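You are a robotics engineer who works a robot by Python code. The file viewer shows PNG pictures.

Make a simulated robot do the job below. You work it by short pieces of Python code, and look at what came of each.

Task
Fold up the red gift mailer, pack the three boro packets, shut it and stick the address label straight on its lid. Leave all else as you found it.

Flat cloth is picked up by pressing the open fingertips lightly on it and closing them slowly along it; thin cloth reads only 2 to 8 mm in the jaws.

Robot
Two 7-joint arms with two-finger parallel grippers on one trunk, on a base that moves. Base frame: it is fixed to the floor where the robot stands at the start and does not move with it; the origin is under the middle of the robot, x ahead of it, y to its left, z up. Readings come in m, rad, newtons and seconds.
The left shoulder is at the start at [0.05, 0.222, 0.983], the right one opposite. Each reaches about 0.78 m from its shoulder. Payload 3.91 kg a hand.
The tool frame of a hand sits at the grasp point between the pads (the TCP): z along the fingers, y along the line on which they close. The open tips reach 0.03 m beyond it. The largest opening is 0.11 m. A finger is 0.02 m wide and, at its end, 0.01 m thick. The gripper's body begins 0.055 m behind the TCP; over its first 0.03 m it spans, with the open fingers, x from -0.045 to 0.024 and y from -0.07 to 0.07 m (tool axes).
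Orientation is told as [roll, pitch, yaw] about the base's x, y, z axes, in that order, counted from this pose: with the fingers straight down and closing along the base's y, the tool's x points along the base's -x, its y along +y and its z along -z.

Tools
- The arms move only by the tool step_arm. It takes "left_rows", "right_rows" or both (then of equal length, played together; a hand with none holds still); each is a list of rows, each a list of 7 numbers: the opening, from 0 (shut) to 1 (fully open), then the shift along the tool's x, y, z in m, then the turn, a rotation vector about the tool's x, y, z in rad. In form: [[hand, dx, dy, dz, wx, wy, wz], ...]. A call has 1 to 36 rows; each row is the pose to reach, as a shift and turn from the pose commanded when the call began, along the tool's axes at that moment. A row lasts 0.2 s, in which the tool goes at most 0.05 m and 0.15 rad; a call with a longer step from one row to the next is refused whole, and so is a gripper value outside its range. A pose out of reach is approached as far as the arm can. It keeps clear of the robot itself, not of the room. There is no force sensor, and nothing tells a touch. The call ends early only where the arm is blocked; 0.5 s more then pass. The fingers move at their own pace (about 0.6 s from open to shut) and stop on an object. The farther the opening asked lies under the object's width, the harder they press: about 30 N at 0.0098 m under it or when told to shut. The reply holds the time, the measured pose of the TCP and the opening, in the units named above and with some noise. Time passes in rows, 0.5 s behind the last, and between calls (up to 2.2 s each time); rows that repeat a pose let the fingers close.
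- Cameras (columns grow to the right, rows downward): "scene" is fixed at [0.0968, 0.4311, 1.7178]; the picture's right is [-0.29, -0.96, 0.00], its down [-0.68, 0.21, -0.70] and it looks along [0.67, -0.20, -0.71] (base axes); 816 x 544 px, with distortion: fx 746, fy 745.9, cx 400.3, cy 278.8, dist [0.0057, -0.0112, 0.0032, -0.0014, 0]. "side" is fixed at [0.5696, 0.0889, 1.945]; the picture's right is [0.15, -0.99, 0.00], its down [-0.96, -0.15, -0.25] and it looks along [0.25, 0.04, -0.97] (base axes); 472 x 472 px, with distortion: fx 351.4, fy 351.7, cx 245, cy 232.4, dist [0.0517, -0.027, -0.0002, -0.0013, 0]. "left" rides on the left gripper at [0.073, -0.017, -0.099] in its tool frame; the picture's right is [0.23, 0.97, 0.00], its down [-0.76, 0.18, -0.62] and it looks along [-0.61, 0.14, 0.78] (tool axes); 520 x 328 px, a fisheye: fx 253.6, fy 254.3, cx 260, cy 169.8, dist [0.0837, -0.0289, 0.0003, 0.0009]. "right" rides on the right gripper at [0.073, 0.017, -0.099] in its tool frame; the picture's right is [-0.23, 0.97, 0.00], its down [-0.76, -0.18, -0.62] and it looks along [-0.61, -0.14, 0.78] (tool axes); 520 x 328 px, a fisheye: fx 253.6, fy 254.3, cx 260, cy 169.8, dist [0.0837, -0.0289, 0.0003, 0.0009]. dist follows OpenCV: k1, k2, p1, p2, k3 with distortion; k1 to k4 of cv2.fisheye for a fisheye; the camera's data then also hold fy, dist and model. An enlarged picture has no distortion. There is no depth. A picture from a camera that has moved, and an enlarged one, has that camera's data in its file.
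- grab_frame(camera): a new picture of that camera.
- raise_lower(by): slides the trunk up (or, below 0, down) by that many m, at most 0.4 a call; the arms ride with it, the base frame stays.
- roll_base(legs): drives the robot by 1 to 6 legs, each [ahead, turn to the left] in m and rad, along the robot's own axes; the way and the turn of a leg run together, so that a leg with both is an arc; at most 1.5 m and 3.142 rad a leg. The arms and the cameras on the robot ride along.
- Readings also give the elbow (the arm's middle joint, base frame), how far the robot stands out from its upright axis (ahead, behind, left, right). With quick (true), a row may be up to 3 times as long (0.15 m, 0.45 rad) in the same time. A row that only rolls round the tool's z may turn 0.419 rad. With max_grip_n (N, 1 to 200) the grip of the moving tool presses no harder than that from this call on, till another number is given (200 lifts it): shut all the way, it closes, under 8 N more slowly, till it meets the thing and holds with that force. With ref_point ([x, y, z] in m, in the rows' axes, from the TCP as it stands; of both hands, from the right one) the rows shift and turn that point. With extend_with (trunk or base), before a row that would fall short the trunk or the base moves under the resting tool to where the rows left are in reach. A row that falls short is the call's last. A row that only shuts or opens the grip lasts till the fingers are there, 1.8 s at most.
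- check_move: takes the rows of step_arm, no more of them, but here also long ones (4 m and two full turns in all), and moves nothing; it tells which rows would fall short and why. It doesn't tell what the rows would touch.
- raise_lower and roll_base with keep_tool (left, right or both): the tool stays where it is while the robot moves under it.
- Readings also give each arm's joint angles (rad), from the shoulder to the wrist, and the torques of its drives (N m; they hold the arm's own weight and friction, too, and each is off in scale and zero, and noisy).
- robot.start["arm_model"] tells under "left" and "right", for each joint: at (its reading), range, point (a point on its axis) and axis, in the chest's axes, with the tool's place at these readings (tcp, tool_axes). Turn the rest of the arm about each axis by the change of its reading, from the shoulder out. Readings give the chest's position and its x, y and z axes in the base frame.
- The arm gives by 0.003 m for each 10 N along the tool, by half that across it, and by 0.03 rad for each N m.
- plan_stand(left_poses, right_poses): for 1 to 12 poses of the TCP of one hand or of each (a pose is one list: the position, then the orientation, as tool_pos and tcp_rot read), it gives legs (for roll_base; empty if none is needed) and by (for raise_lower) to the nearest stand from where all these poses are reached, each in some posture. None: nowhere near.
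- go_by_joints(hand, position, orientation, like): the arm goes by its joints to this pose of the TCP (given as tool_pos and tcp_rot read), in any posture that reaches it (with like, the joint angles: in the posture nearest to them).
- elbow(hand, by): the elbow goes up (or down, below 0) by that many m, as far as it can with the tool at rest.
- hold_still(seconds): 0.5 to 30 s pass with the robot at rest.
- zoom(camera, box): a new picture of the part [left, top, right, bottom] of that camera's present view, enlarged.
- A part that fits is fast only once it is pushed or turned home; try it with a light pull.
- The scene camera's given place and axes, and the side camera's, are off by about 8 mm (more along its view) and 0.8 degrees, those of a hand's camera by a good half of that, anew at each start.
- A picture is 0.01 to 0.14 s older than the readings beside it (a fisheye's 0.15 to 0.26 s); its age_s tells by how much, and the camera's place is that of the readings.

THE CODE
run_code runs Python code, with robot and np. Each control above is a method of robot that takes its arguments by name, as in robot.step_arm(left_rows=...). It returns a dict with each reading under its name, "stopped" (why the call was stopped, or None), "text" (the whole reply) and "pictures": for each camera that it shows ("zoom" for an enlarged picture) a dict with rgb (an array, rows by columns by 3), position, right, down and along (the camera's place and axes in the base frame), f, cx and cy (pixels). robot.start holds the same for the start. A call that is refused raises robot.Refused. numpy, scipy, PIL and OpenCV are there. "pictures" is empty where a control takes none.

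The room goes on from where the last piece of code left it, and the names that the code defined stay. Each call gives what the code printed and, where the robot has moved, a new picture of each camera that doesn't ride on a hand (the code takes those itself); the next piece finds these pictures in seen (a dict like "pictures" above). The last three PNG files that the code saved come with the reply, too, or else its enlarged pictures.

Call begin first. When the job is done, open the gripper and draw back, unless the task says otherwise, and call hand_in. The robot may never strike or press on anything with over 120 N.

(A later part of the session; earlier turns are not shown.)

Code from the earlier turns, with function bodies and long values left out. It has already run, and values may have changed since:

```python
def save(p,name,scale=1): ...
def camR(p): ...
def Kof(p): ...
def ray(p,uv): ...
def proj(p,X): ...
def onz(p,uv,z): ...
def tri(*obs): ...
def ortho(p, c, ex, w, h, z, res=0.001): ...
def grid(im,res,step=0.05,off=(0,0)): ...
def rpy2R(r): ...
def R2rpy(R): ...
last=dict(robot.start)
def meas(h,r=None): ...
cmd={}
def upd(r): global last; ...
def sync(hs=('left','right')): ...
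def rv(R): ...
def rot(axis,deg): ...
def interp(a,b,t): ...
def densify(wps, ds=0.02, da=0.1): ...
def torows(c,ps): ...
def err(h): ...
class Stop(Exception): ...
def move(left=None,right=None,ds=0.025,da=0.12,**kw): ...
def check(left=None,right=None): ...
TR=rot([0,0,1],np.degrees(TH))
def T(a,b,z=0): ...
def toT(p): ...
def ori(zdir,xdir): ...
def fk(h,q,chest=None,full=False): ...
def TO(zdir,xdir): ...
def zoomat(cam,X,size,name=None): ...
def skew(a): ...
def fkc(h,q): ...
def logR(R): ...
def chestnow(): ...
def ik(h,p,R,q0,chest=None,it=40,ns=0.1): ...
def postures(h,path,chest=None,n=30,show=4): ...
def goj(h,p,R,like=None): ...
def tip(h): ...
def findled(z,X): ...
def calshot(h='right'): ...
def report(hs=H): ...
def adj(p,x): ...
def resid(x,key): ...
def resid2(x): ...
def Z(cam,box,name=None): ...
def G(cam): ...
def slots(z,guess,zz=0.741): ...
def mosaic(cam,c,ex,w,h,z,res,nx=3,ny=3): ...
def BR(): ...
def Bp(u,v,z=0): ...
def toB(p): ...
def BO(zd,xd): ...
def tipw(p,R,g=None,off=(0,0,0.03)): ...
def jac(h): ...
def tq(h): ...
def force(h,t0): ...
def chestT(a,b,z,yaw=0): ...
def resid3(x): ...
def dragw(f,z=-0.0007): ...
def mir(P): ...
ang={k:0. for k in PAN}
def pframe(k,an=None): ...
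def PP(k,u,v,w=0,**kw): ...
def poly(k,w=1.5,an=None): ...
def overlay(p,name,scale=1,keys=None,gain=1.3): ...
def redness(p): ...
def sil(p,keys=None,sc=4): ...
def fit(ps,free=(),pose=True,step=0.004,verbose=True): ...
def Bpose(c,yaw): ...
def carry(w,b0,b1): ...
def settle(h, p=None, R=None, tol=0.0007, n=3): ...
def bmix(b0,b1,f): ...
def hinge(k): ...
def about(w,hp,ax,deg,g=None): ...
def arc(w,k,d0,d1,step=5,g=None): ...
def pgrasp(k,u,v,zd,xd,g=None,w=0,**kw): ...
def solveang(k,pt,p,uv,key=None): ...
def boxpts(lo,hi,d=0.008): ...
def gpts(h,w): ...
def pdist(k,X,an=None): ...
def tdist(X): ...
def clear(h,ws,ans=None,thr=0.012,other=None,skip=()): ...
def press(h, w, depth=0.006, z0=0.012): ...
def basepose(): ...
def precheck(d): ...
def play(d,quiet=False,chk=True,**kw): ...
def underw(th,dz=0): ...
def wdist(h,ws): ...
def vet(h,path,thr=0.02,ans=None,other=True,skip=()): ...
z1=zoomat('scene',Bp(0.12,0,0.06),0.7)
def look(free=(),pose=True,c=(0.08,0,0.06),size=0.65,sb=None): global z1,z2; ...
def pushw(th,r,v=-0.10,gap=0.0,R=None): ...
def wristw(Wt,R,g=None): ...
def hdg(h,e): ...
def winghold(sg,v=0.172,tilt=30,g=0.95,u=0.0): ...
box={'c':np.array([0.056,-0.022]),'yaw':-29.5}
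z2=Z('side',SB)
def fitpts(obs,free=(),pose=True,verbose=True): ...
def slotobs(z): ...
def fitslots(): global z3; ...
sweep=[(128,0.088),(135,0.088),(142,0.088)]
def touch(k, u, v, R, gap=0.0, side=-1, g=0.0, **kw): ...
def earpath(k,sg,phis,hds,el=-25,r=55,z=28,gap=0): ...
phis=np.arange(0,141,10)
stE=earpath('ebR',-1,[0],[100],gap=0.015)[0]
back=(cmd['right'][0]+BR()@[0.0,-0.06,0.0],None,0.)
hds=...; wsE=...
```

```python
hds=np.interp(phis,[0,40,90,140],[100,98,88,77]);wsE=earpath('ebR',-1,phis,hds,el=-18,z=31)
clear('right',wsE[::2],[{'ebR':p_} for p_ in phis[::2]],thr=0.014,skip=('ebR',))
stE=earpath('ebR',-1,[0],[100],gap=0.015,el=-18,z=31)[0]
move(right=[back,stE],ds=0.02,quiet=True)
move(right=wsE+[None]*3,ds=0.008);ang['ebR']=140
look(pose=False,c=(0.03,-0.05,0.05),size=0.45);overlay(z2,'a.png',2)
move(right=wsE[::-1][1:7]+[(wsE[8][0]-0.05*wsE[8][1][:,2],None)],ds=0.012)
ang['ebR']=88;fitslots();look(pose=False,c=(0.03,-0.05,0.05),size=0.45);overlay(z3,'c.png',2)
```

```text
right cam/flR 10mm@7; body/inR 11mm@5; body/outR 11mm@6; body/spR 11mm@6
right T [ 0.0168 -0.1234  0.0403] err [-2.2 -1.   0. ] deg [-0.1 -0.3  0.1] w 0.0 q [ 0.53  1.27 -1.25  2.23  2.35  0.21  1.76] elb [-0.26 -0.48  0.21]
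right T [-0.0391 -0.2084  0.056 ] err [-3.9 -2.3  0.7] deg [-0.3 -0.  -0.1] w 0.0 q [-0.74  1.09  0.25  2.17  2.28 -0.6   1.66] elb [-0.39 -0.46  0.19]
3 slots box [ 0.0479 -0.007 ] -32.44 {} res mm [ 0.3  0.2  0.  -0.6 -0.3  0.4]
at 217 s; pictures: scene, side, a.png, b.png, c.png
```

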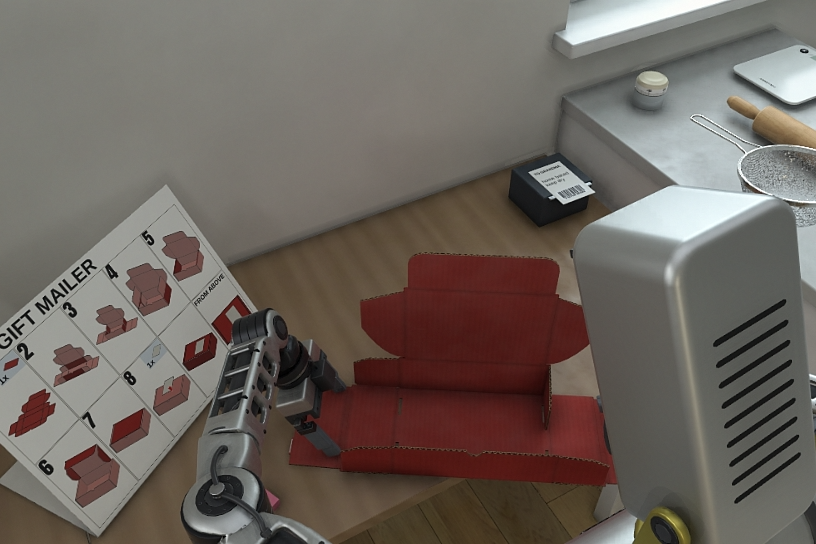

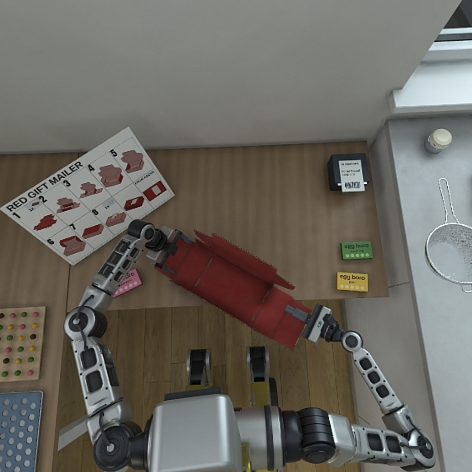

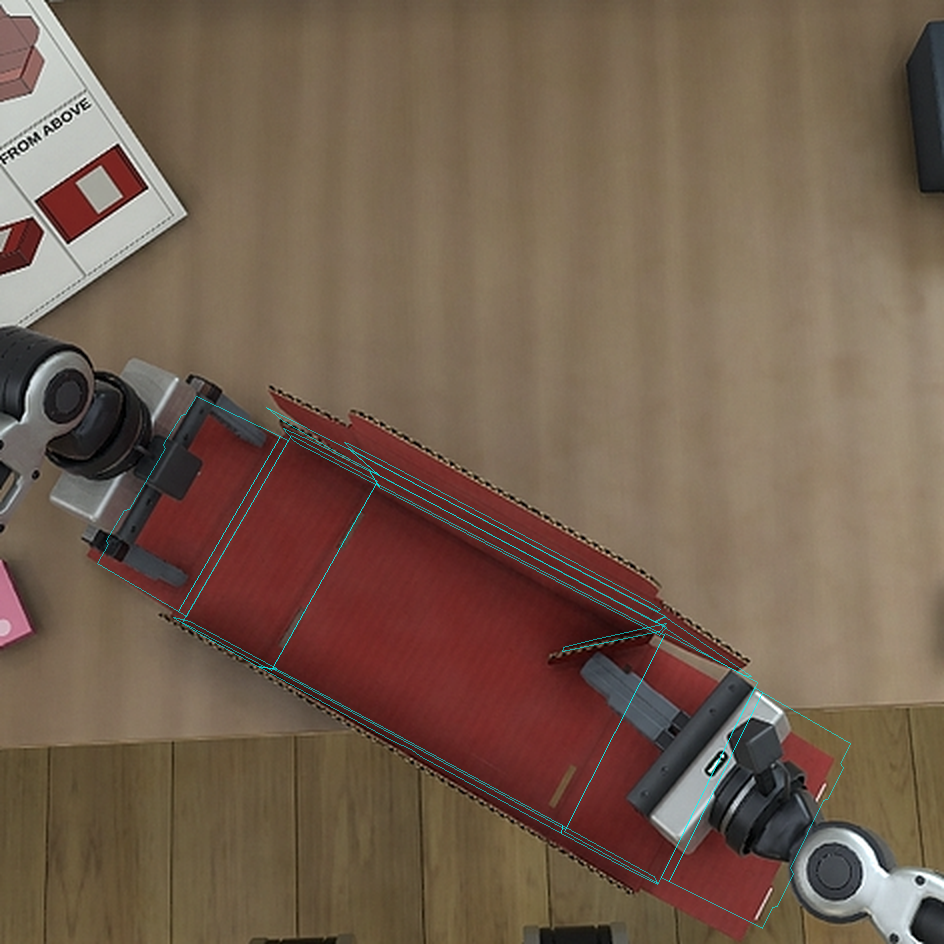

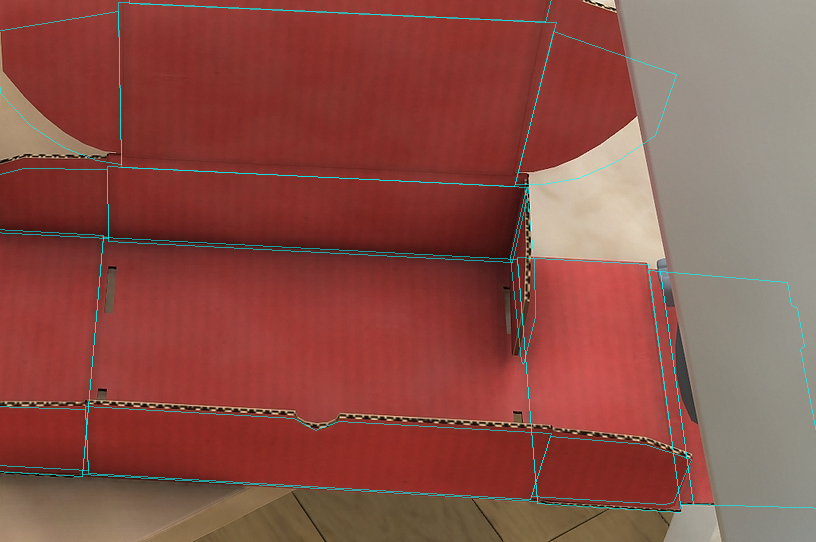

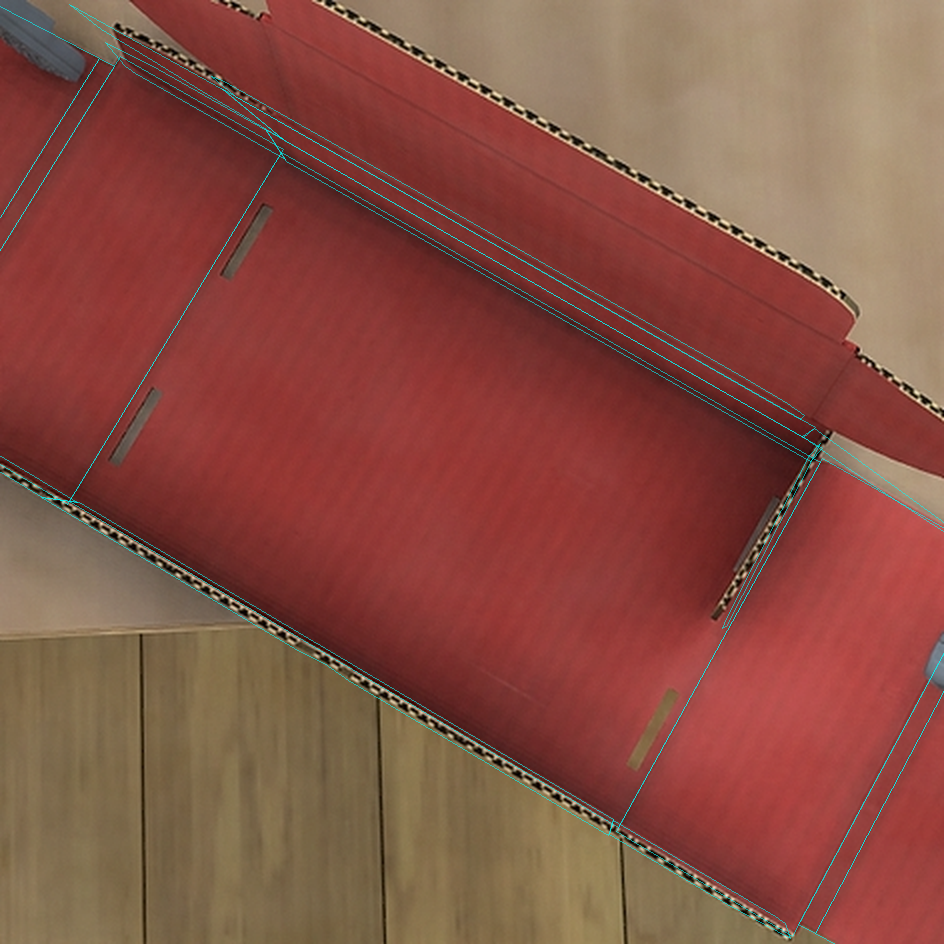

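```python
print(last['text']);print(basepose(),toT(chestnow()[0]));report()
Z('side',[330,330,472,472],'a.png')
zoomat('scene',Bp(0.03,-0.11,0.03),0.2,'b.png')
```

```text
time: 217.3
left_tool_pos: [0.7537, 0.3537, 0.7738]
left_tcp_rot: [0.002, -0.433, -1.894]
left_width: 0.1048
left_joint angles: [1.374, 0.476, -1.518, 0.991, 1.881, -1.454, -1.623]
left_joint torques: [8.85, -3.1, 2.72, 1.8, 0.51, 0.62, 0.03]
left_elbow: [0.503, 0.5007, 0.9841]
right_tool_pos: [0.6218, -0.0624, 0.796]
right_tcp_rot: [0.009, 1.252, -1.903]
right_width: 0.0
right_joint angles: [-0.735, 1.091, 0.253, 2.169, 2.279, -0.597, 1.665]
right_joint torques: [2.91, 3.97, 3.4, 4.49, 0.35, 0.09, -0.03]
right_elbow: [0.3269, -0.38, 0.9259]
right joints allow a turn about the tool's z of: [1.745, -4.887]
trunk travel left (down, up): [-0.278, 0.204]
robot x, y, heading: [0.2534, 0.1062, 0.198]
stands out: [0.627, 0.293, 0.403, 0.56]
chest position: [0.2549, 0.1049, 1.0364]
chest axes: [[0.9813, 0.1924, 0.0012], [-0.1924, 0.9813, -0.0001], [-0.0012, -0.0001, 1.0]]
(np.float64(-0.3681294126288899), np.float64(0.0280823415511062), 0.0040000000000000036) [-0.3669  0.0265  0.2964]
left T [0.1705 0.1745 0.0338] err [3.5 2.8 6.8] deg [ 0.1 -0.2  0.1] w 0.1048 q [ 1.37  0.48 -1.52  0.99  1.88 -1.45 -1.62] elb [-0.05  0.37  0.24]
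right T [-0.0391 -0.2084  0.056 ] err [-3.9 -2.3  0.7] deg [-0.3 -0.  -0.1] w 0.0 q [-0.74  1.09  0.25  2.17  2.28 -0.6   1.66] elb [-0.39 -0.46  0.19]
at 217 s; pictures: a.png, b.png
```

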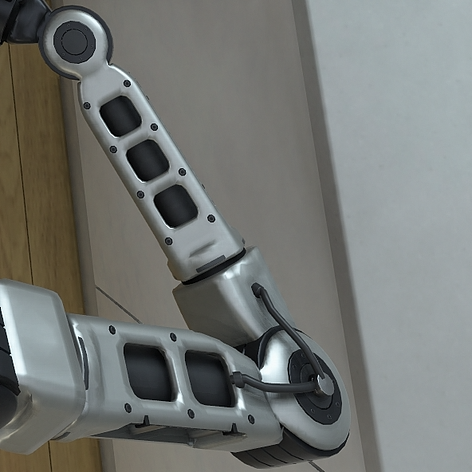

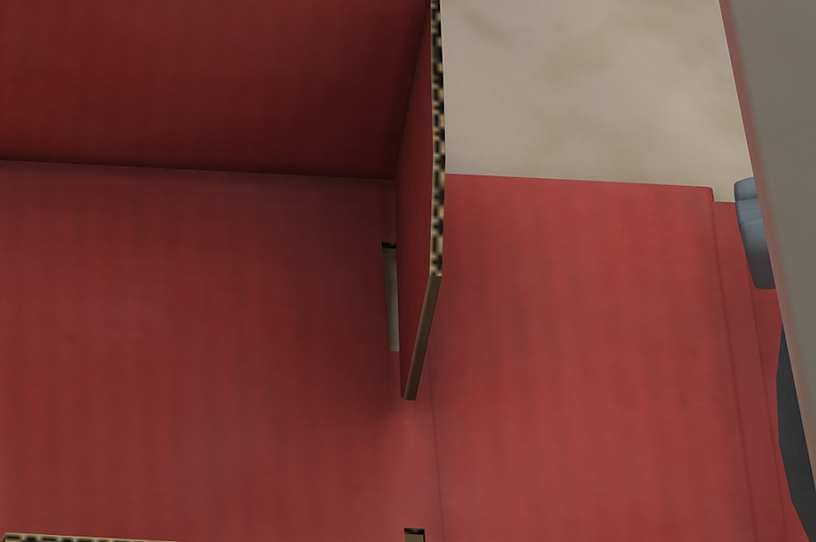

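```python
ang.update(ebR=93,back=85.5,lid=3)
move(right=[(cmd['right'][0]+[0,0,0.03]+BR()@[0.02,-0.03,0],None),(T(0.03,-0.3,0.16),TO(hdg(70,-25),[0,0,1]))])
move(left=[(cmd['left'][0]+[0,0,0.015],None)],ds=0.004,quiet=True)
move(left=[(cmd['left'][0]+[0,0,0.11],None)],quiet=True)
fitslots()
gL=pgrasp('front',-112,45,[1,0,0],[0,1,0],0.3)
path=[(gL[0]+[0,0,0.08],gL[1],0.3),gL]
b0=(box['c'].copy(),box['yaw']);b1=(np.array([0.04,-0.02]),0.)
print(vet('left',path));print(wdist('left',[carry(gL,b0,b1)]))
look(pose=False,c=(0.03,0,0.08),size=0.65)
```

```text
right T [ 0.0285 -0.301   0.1611] err [-1.5 -1.   1.1] deg [ 0.1 -0.  -0.2] w 0.0 q [-0.6   1.46  0.5   1.8   2.57 -1.06  1.73] elb [-0.32 -0.49  0.27]
3 slots box [ 0.0462 -0.0091] -32.43 {} res mm [ 0.2  0.2 -0.  -0.4 -0.2  0.2]
wrist dist 0.350..0.497 12 | left fing-/front 13mm@9; fing+/front 15mm@11
  reach ok
True
wrist dist 0.346..0.346
at 222 s; pictures: scene, side, b.png, c.png
```

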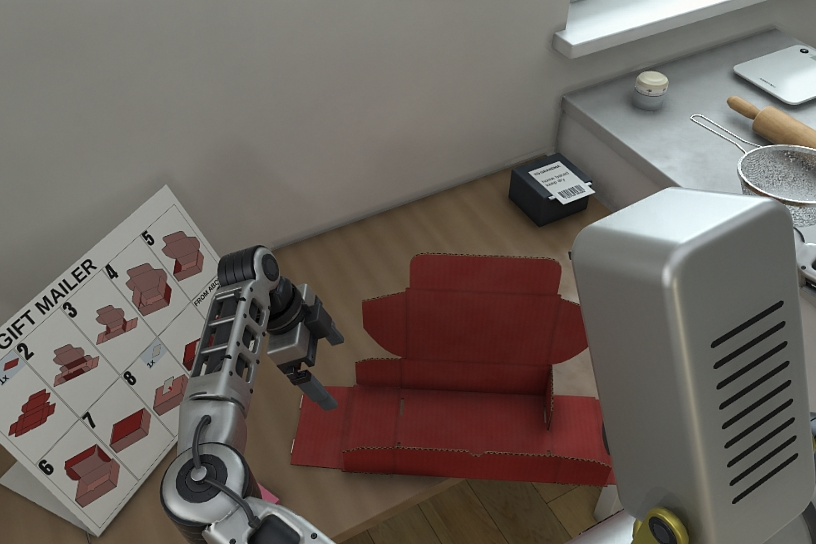

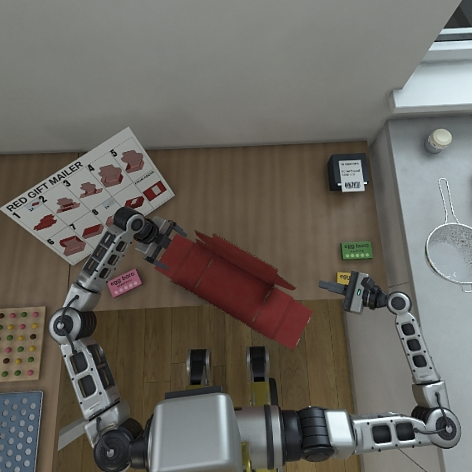

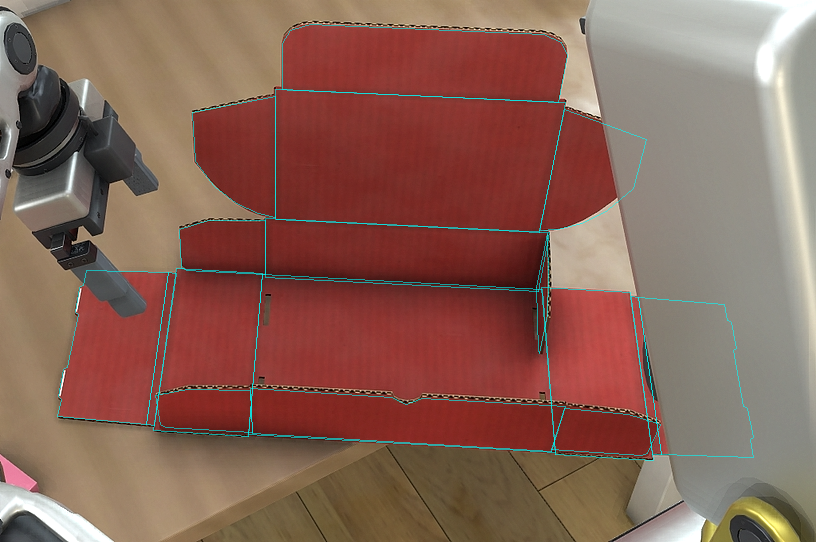

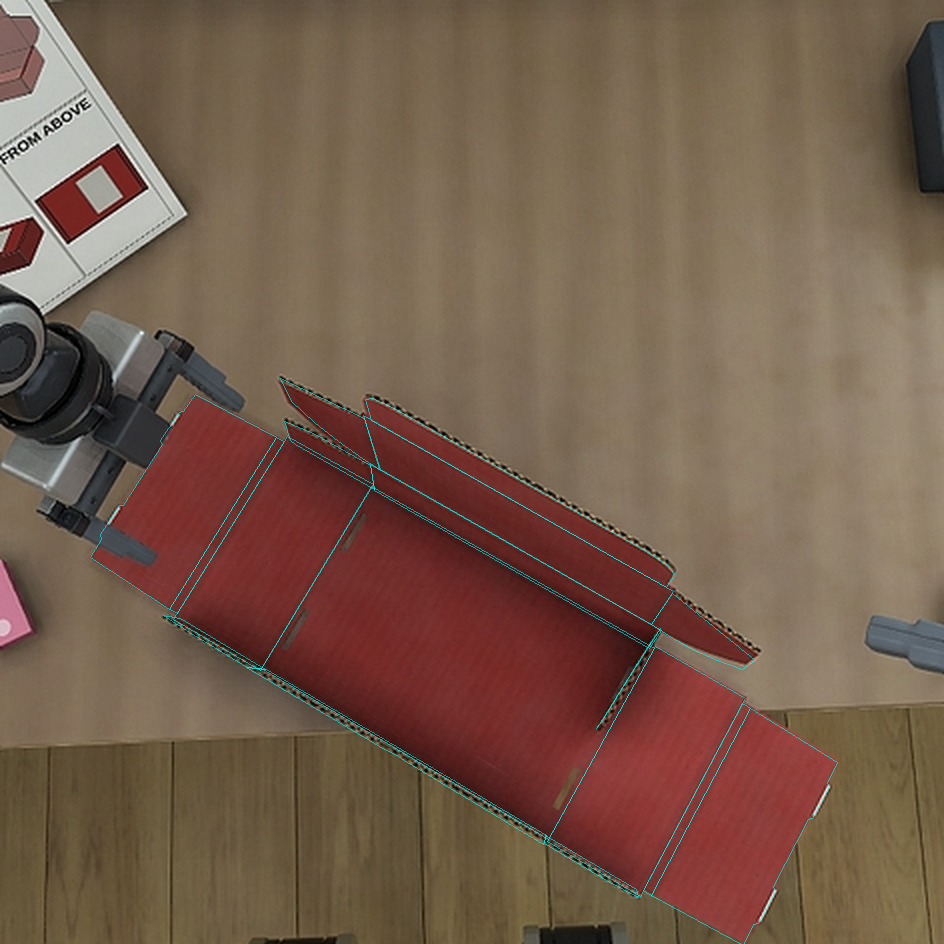

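```python
ang.update(back=85,flR=2,front=87)
gL=pgrasp('front',-112,45,[1,0,0],[0,1,0],0.3)
move(left=[(gL[0]+[0,0,0.08],gL[1],0.3),gL],ds=0.02,quiet=True);print(settle('left',gL[0]))
move(left=[(None,None,0.)]*4,max_grip_n=30,quiet=True)
gc=(cmd['left'][0].copy(),cmd['left'][1],0.)
move(left=[carry(gc,b0,bmix(b0,b1,f)) for f in np.linspace(0.1,1,10)],ds=0.008,da=0.03)
box={'c':b1[0].copy(),'yaw':0.};fitslots()
gc=(cmd['left'][0].copy(),cmd['left'][1])
move(left=arc(gc,'front',0,18)+arc(gc,'front',18,3),da=0.06,quiet=True)
move(left=[(None,None,g_) for g_ in (0.06,0.1,0.2,0.3,0.3)]+[(cmd['left'][0]+[0,0,0.07],None),(cmd['left'][0]+BR()@[0.02,0.2,0.07],None)],quiet=True)
fitslots();look(pose=False,c=(0.03,0,0.08),size=0.65);overlay(z3,'a.png',2)
```

```text
[ 0.4465 -0.5821 -0.5102]
left T [-0.0382  0.0249  0.0677] err [0.5 0.7 0.2] deg [-0.2 -0.   0. ] w 0.0027 q [ 1.58  0.28 -1.7   1.99  1.47 -1.45  0.16] elb [-0.02  0.31  0.29]
3 slots box [ 0.0424 -0.0198] 0.06 {} res mm [ 0.  -0.8  0.8  0.8 -0.8 -0. ]
4 slots box [ 0.0416 -0.0204] 0.08 {} res mm [ 0.2 -0.9 -0.3 -0.4  1.   0.9 -0.8  0.5]
at 240 s; pictures: scene, side, b.png, c.png, a.png
```

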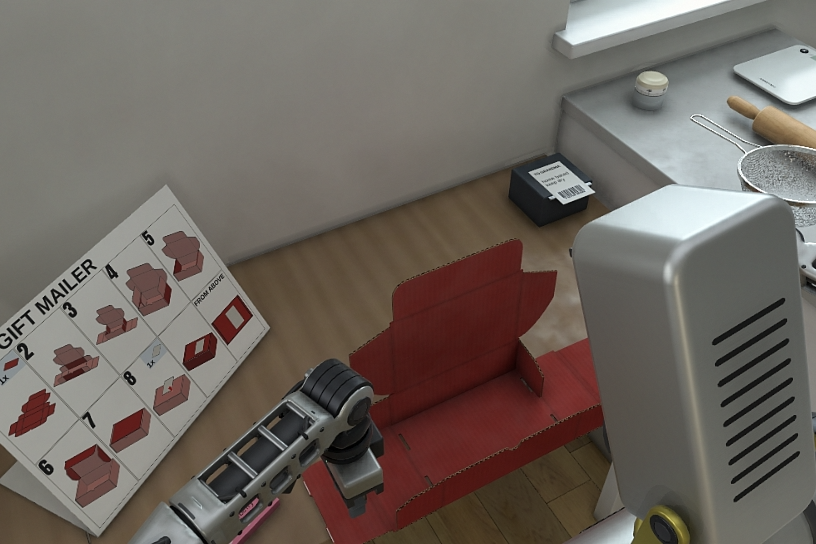

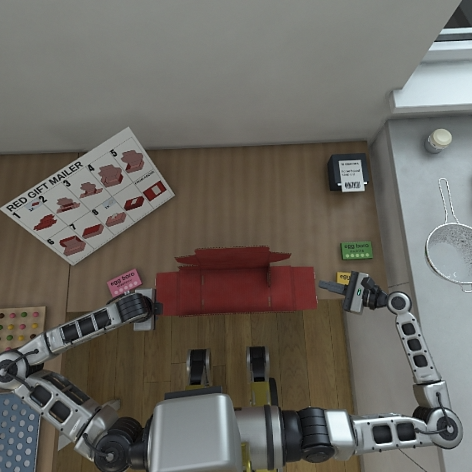

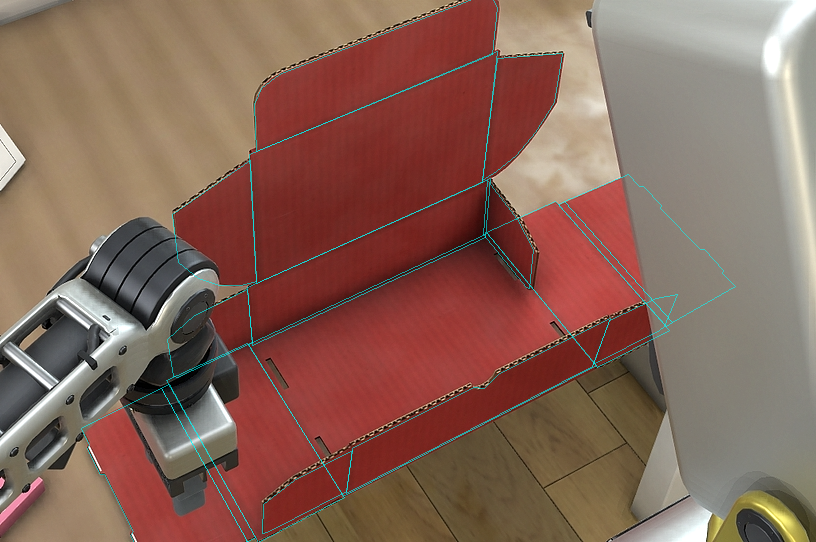

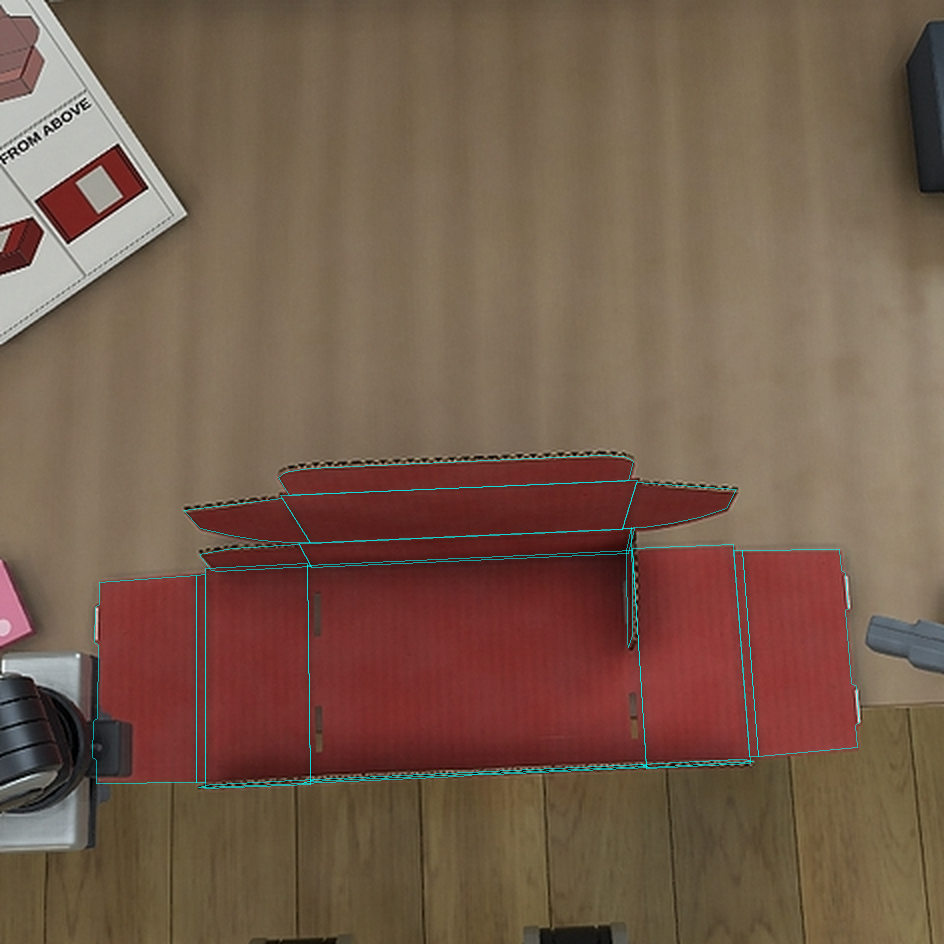

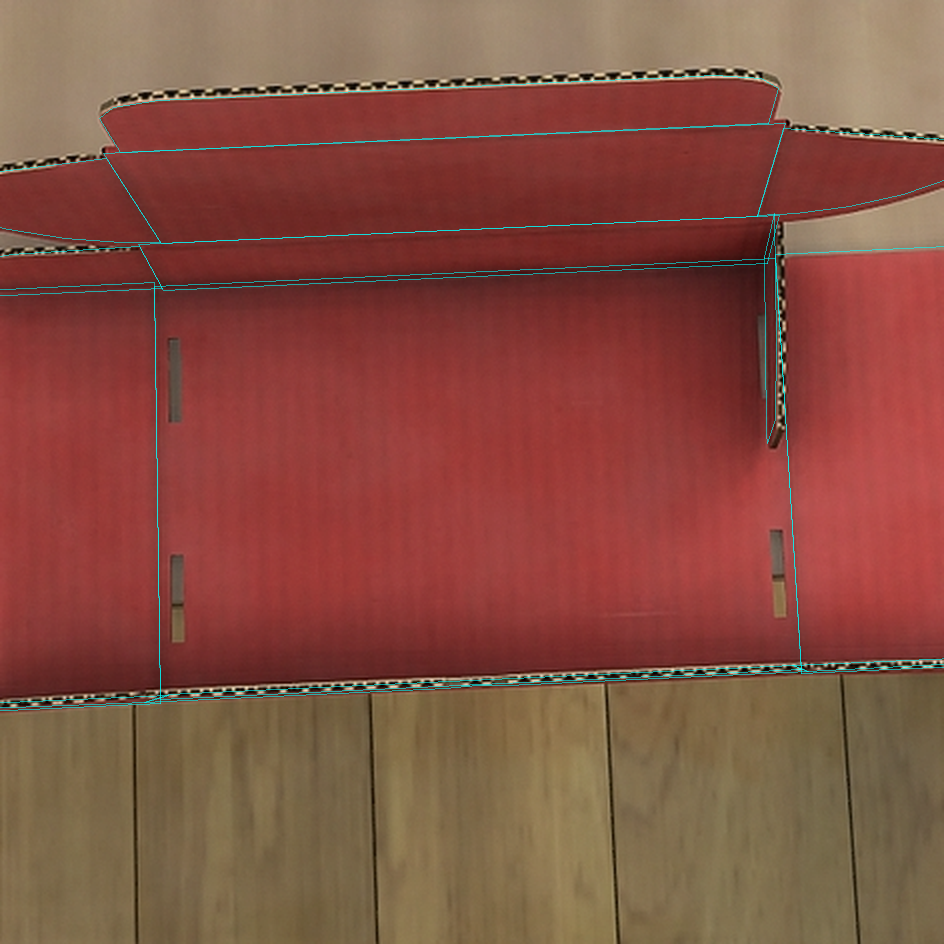

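```python
ang['front']=89.5
hl=winghold(1,v=0.207,tilt=20)
move(left=[(hl[0]+[0,0,0.09],hl[1],hl[2])],quiet=True);press('left',hl,0.005)
gE=pgrasp('efR',-118,-160,[1,0,0],[0,-1,0],0.25)
wsE=arc(gE,'efR',0,138,12,g=0.025)
clear('right',wsE,[{'efR':a} for a in np.linspace(0,138,len(wsE)+1)[1:]],other=(*cmd['left'],0.95),thr=0.02,skip=('efR',))
top=(gE[0]+[0,0,0.08],gE[1],0.25)
ps=postures('right',[top,gE]+wsE)
```

```text
left press F [-3.7  3.8 11.8] tip [0.0002 0.2091 0.0066]
left T [0.0415 0.1989 0.0348] err [-0.1  0.9  4.7] deg [ 0.1  0.1 -0.1] w 0.1043 q [ 1.38  0.98 -1.61  1.92  1.62 -1.14 -0.68] elb [-0.14  0.49  0.26]
right fing-/front 10mm@11; cam/flR 14mm@8; cam/lid 16mm@8
right margin 0.23 q0 [ 1.46  1.03 -1.26  2.26  1.66 -1.77 -0.34] q1 [ 1.53  0.73 -1.65  2.1   1.49 -1.5  -2.61] elbowT [-0.15 -0.44  0.28] minz 0.26 
right margin 0.20 q0 [ 1.76  1.05 -1.6   2.26 -1.42  1.61  2.79] q1 [ 1.6   0.73 -1.72  2.1  -1.62  1.44  0.54] elbowT [-0.15 -0.44  0.33] minz 0.30 
right margin 0.19 q0 [ 2.32  0.93 -2.24  2.26 -1.26  1.29  2.71] q1 [ 1.67  0.72 -1.8   2.1  -1.6   1.39  0.54] elbowT [-0.17 -0.43  0.42] minz 0.31 
right margin 0.02 q0 [ 1.13  0.92 -0.87  2.26  1.57 -1.99 -0.33] q1 [ 1.48  0.73 -1.59  2.1   1.47 -1.54 -2.61] elbowT [-0.14 -0.42  0.22] minz 0.22
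at 244 s; pictures: scene, side
```

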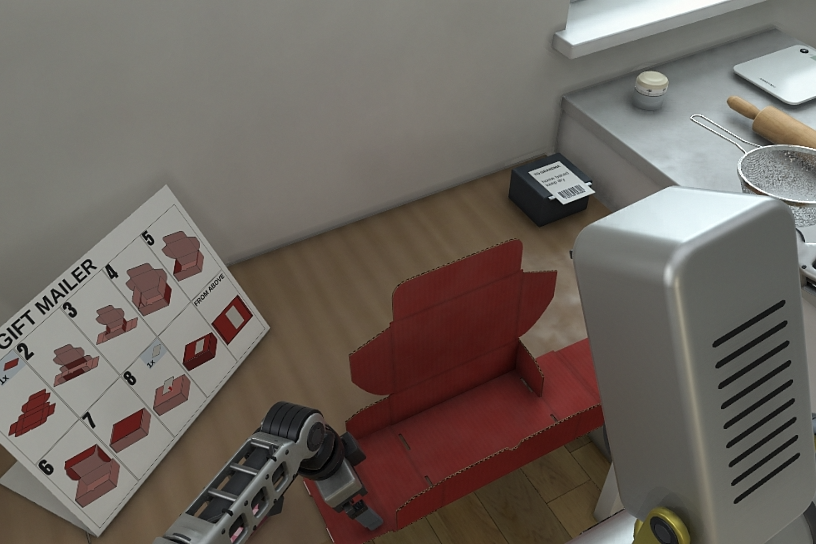

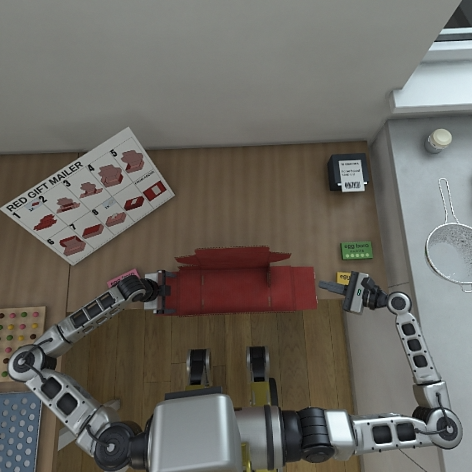

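```python
fitslots()
gE=pgrasp('efR',-118,-160,[1,0,0],[0,1,0],0.25);top=(gE[0]+[0,0,0.08],gE[1],0.25)
wsE=arc(gE,'efR',0,138,12,g=0.025)
clear('right',wsE,[{'efR':a} for a in np.linspace(0,138,len(wsE)+1)[1:]],other=(*cmd['left'],0.95),thr=0.02,skip=('efR',))
via=(T(-0.03,-0.24,0.17),TO(hdg(80,-50),[0,0,1]),0.25)
ok=vet('right',[via,top,gE]+wsE,skip=('efR',))
```

```text
4 slots box [ 0.0417 -0.0204] -0.0 {} res mm [ 0.1 -1.1 -0.3 -0.5  0.9  1.1 -0.7  0.6]
right fing+/front 10mm@11
wrist dist 0.281..0.375 37 | right fing+/front 10mm@36
  reach ok
at 244 s; pictures: scene, side, 351_zoom.png
```

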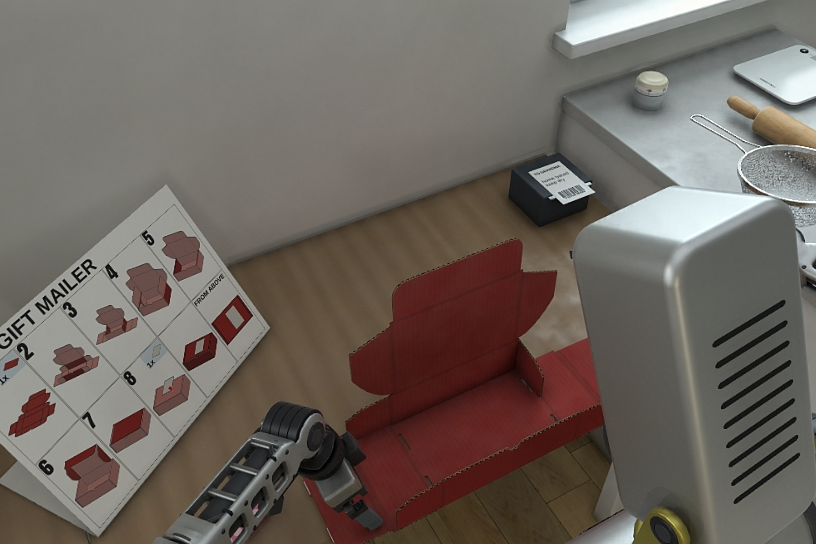

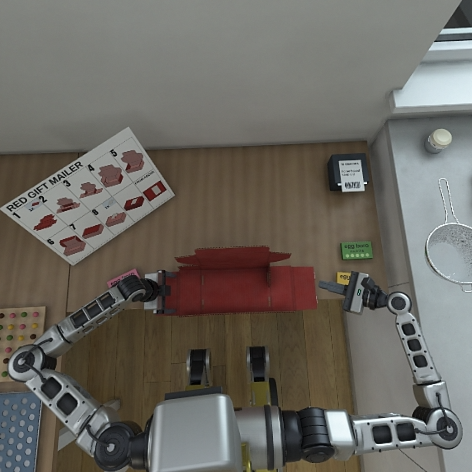

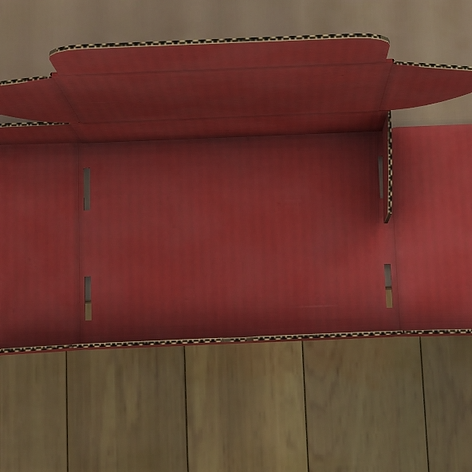

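```python
def earclamp(h,k,sg,xd,over=137):
    g0=pgrasp(k,-118,sg*160,[1,0,0],xd,0.25)
    move(**{h:[g0]},ds=0.015,quiet=True);print(settle(h,g0[0]));off=cmd[h][0]-meas(h)[0]
    move(**{h:[(None,None,0.)]*4},max_grip_n=20,quiet=True)
    def w(phi,fr=86.5,g=0.):
        x=pgrasp(k,-118,sg*160,[1,0,0],xd,g,**{k:phi,'front':fr});return (x[0]+off*0.5,x[1],g)
    move(**{h:[w(p_) for p_ in np.r_[np.arange(0,over,6),over,over,over]]},da=0.11)
    move(**{h:[w(p_) for p_ in np.arange(over,90,-7)]+[w(90,89.5)]},da=0.125,quiet=True)
    move(**{h:[(None,None,g_) for g_ in (0.06,0.1,0.2,0.25,0.25)]+[(cmd[h][0]+[0,0,0.07],None)]})
    ang[k]=90
move(right=[via,top],quiet=True)
earclamp('right','efR',-1,[0,1,0])
report(['left'])
move(right=[(Bp(-0.02,-0.24,0.16),None)],quiet=True)
fitslots();look(pose=False,c=(0.03,0,0.08),size=0.65);overlay(z3,'a.png',2)
```

```text
[-0.3997  0.8909  0.7027]
right T [-0.0082 -0.1041  0.0753] err [-0.6 -0.8  1.2] deg [ 0.  -0.2 -0.1] w 0.0025 q [-1.05  2.57  0.88  2.16  1.67 -1.02  0.61] elb [-0.09 -0.34  0.41]
right T [ 0.0076 -0.1351  0.1432] err [-2.9  1.   0.4] deg [ 0.1 -0.2 -0.1] w 0.0278 q [-0.9   2.45  0.91  2.09  1.93 -1.17  1.15] elb [-0.12 -0.37  0.44]
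left T [0.0417 0.1985 0.0347] err [0.1 0.5 4.6] deg [ 0.1  0.  -0.2] w 0.1043 q [ 1.37  0.98 -1.61  1.92  1.61 -1.13 -0.68] elb [-0.14  0.49  0.26]
4 slots box [ 0.0415 -0.0208] -0.11 {} res mm [ 0.3 -1.2 -0.4  0.   1.   1.1 -0.8  0. ]
at 262 s; pictures: scene, side, b.png, c.png, a.png
```

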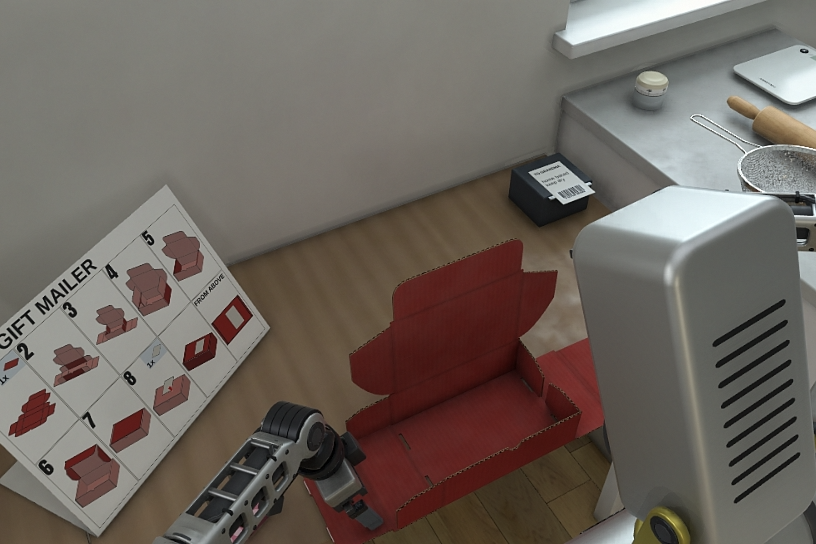

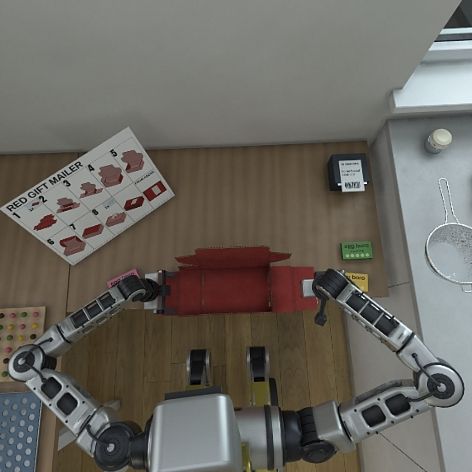

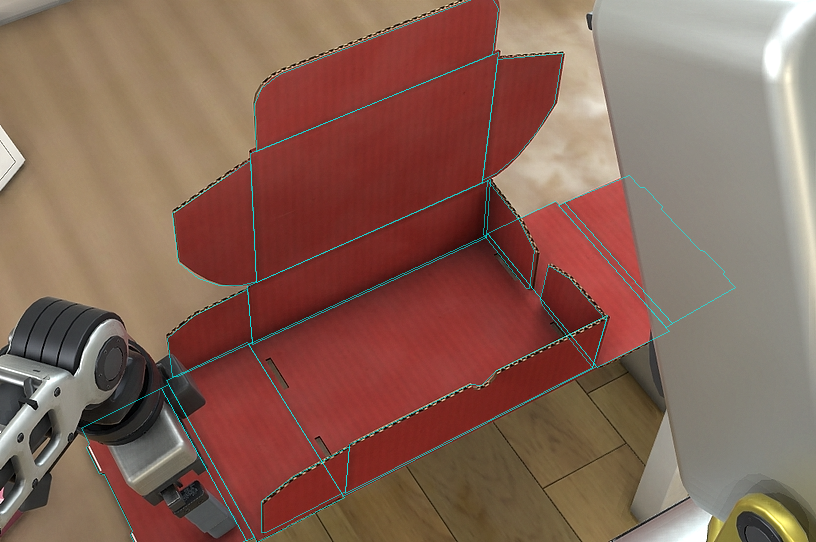

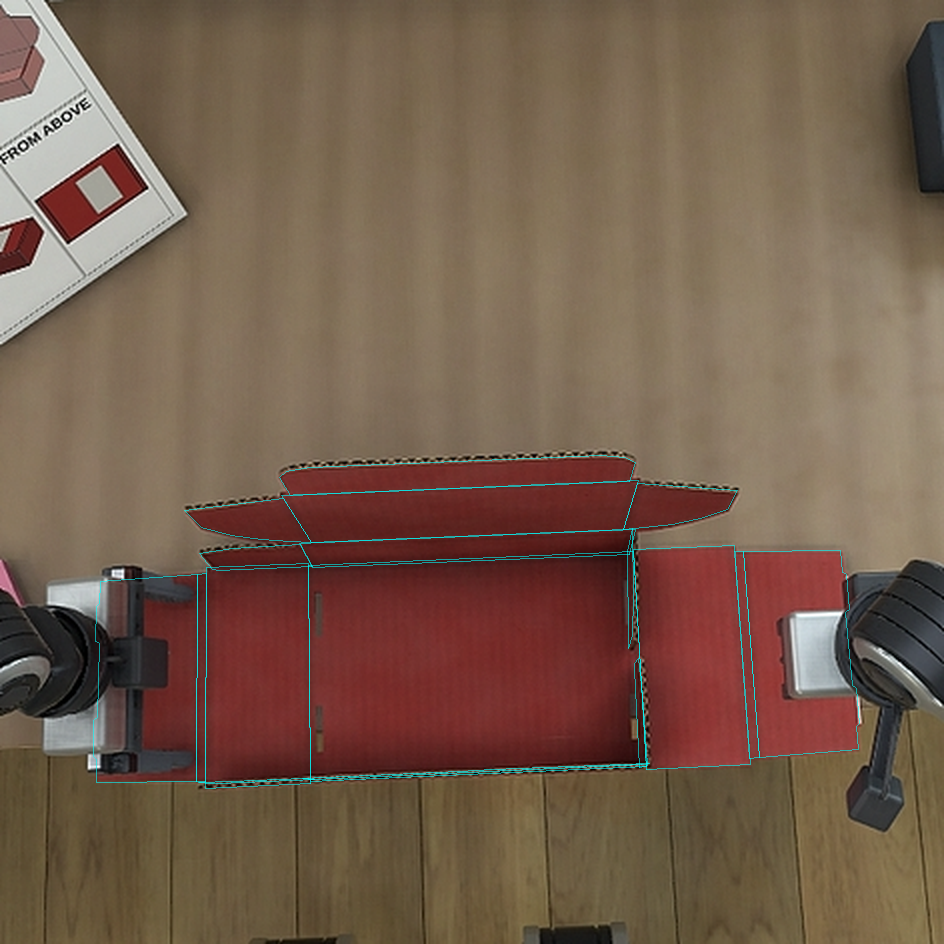

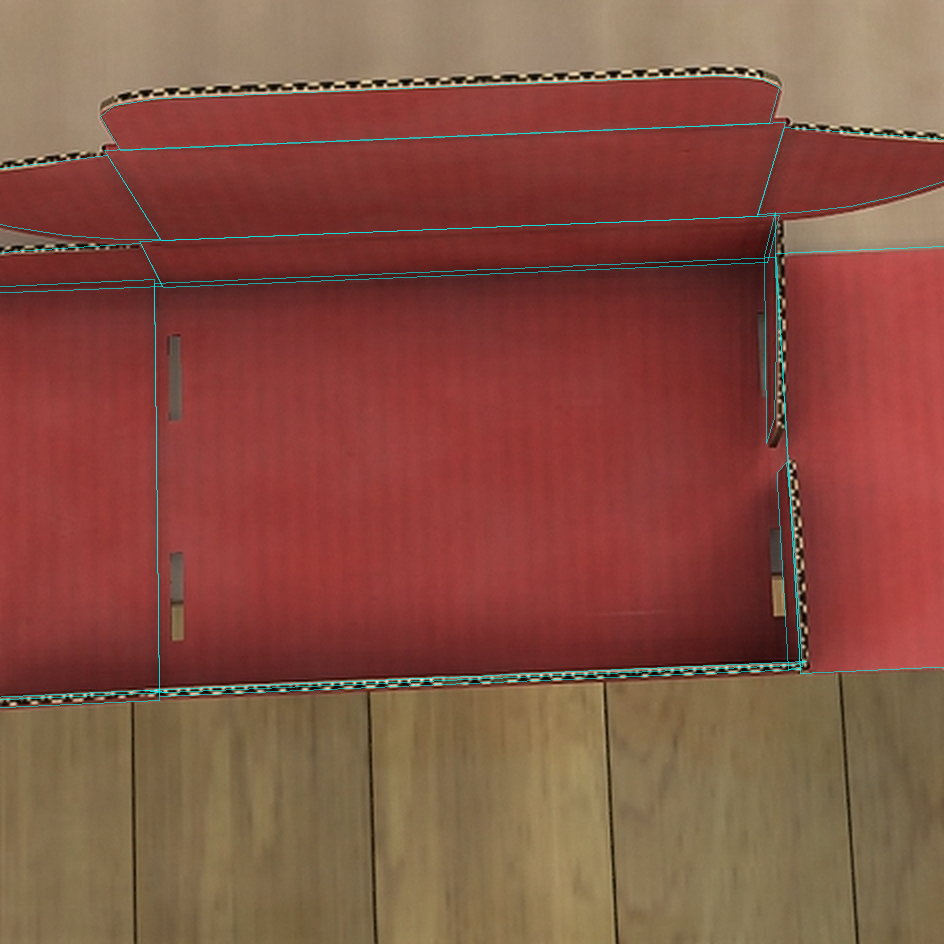

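```python
hr=winghold(-1,v=0.20,tilt=10)
move(right=[(hr[0]+[0,0,0.07],hr[1],hr[2])],quiet=True);press('right',hr,0.007)
move(left=[(cmd['left'][0]+[0,0,0.012],None)],ds=0.004,quiet=True)
move(left=[(cmd['left'][0]+[0,0,0.12],None,0.)],quiet=True)
fitslots()
phis=np.arange(0,140,10).tolist()+[137];hds=np.interp(phis,[0,40,90,140],[100,98,88,77])
wsE=earpath('ebL',1,phis,hds,el=-18,z=31);stE=earpath('ebL',1,[0],[100],gap=0.015,el=-18,z=31)[0]
clear('left',wsE[::2],[{'ebL':p_} for p_ in phis[::2]],thr=0.016,skip=('ebL',))
v1=(Bp(0.0,0.26,0.17),BO([0,-0.3,-1],[-1,0,0]),0.);v2=(Bp(0.06,0.25,0.15),BO(hdg(-95,-40),[0,0,1]),0.);v3=(stE[0]+BR()@[0,0.045,0.04],stE[1],0.)
ok=vet('left',[v1,v2,v3,stE]);print(toT(stE[0]-0.19*stE[1][:,2]))
```

```text
right press F [-0.1 -3.8 13.2] tip [ 0.0004 -0.2009  0.0048]
right T [ 0.0415 -0.2268  0.0344] err [-1.2 -0.9  7.9] deg [-0.1 -0.1  0.3] w 0.1047 q [-1.03  2.27  0.59  1.9   1.92 -0.84 -0.87] elb [-0.14 -0.41  0.39]
4 slots box [ 0.0415 -0.0207] -0.07 {} res mm [ 0.3 -1.2 -0.4 -0.4  0.9  1.1 -0.7  0.4]
left body/inL 14mm@1; body/table 15mm@0
wrist dist 0.361..0.550 29 | left fing+/ebL 13mm@27; body/table 14mm@28
  reach ok
[0.1839 0.3553 0.0981]
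at 271 s; pictures: scene, side, 386_zoom.png
```

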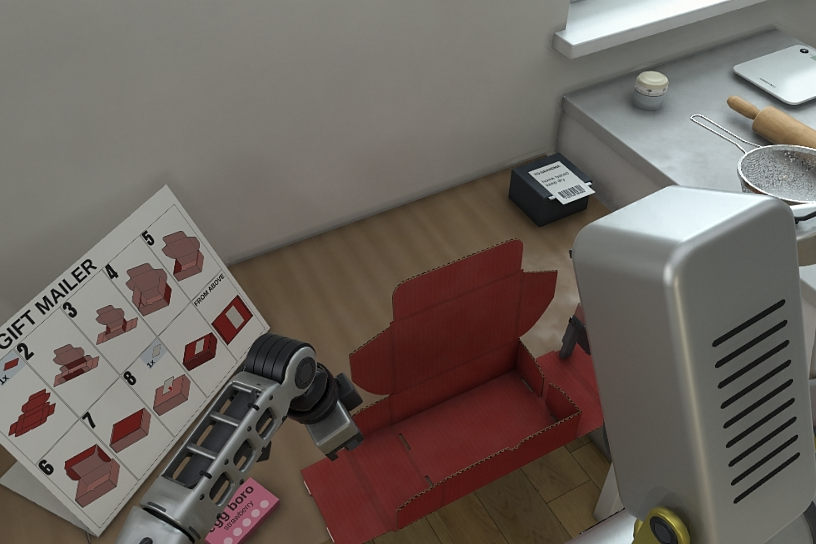

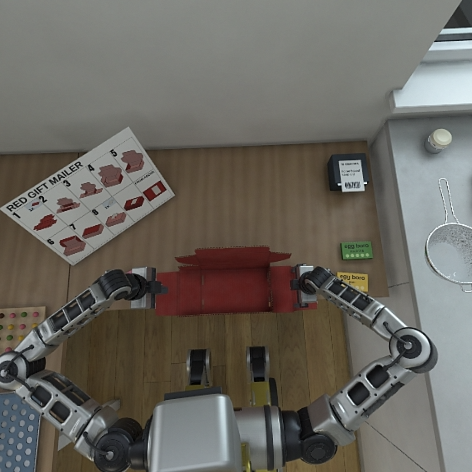

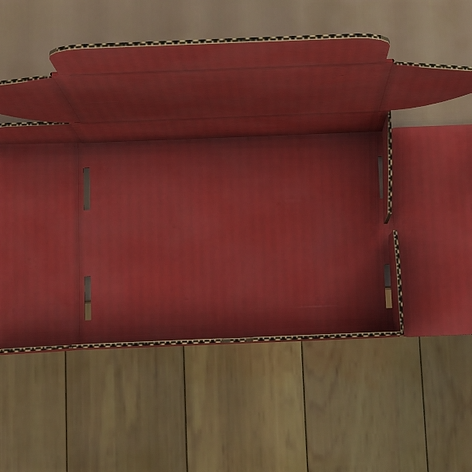

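```python
move(left=[v1,v2,v3,stE])
e0=err('right')[0]
wsE=[(w[0]+[0,0,0.006*min(1,i/8)],w[1],w[2]) for i,w in enumerate(wsE)]
for a,b in ((0,8),(8,10),(10,11),(11,13),(13,15)):
    move(left=wsE[a:b]+[None],ds=0.006,quiet=True);de=err('right')[0]-e0
    print(phis[b-1],'holder moved',(de@TR).round(1),'pusher err',(err('left')[0]@TR).round(1))
    if np.linalg.norm(de)>2: break
else:
    move(left=[None]*2+wsE[::-1][1:7]+[(wsE[8][0]-0.05*wsE[8][1][:,2]+[0,0,0.02],None)],ds=0.012)
    ang['ebL']=90
fitslots();look(pose=False,c=(0.03,0,0.08),size=0.65);overlay(z3,'a.png',2)
```

```text
left T [0.1513 0.1784 0.04  ] err [-1.   0.9  0.7] deg [ 0.  -0.2 -0.1] w 0.0 q [ 1.05  0.6  -1.23  0.86  2.5  -1.44  1.35] elb [-0.09  0.4   0.18]
70 holder moved [-0.9  0.9  0.8] pusher err [1.2 1.7 0.5]
90 holder moved [-1.   0.8  0.8] pusher err [-1.   0.   1.7]
100 holder moved [-1.   0.8  0.8] pusher err [-0.1  2.4 -0.9]
120 holder moved [-1.   0.8  0.8] pusher err [ 0.8  1.3 -1. ]
137 holder moved [-1.   0.7  0.8] pusher err [ 0.3 -0.3  0.9]
left T [0.068  0.186  0.0863] err [-0.   0.  -1.4] deg [-0.2 -0.   0.1] w 0.0 q [ 0.85  1.04 -1.1   1.63  2.51 -1.02  1.59] elb [-0.18  0.5   0.19]
4 slots box [ 0.0416 -0.0206] -0.08 {} res mm [ 0.3 -1.5 -0.3 -1.5  1.3  1.5 -1.2  1.5]
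at 291 s; pictures: scene, side, b.png, c.png, a.png
```

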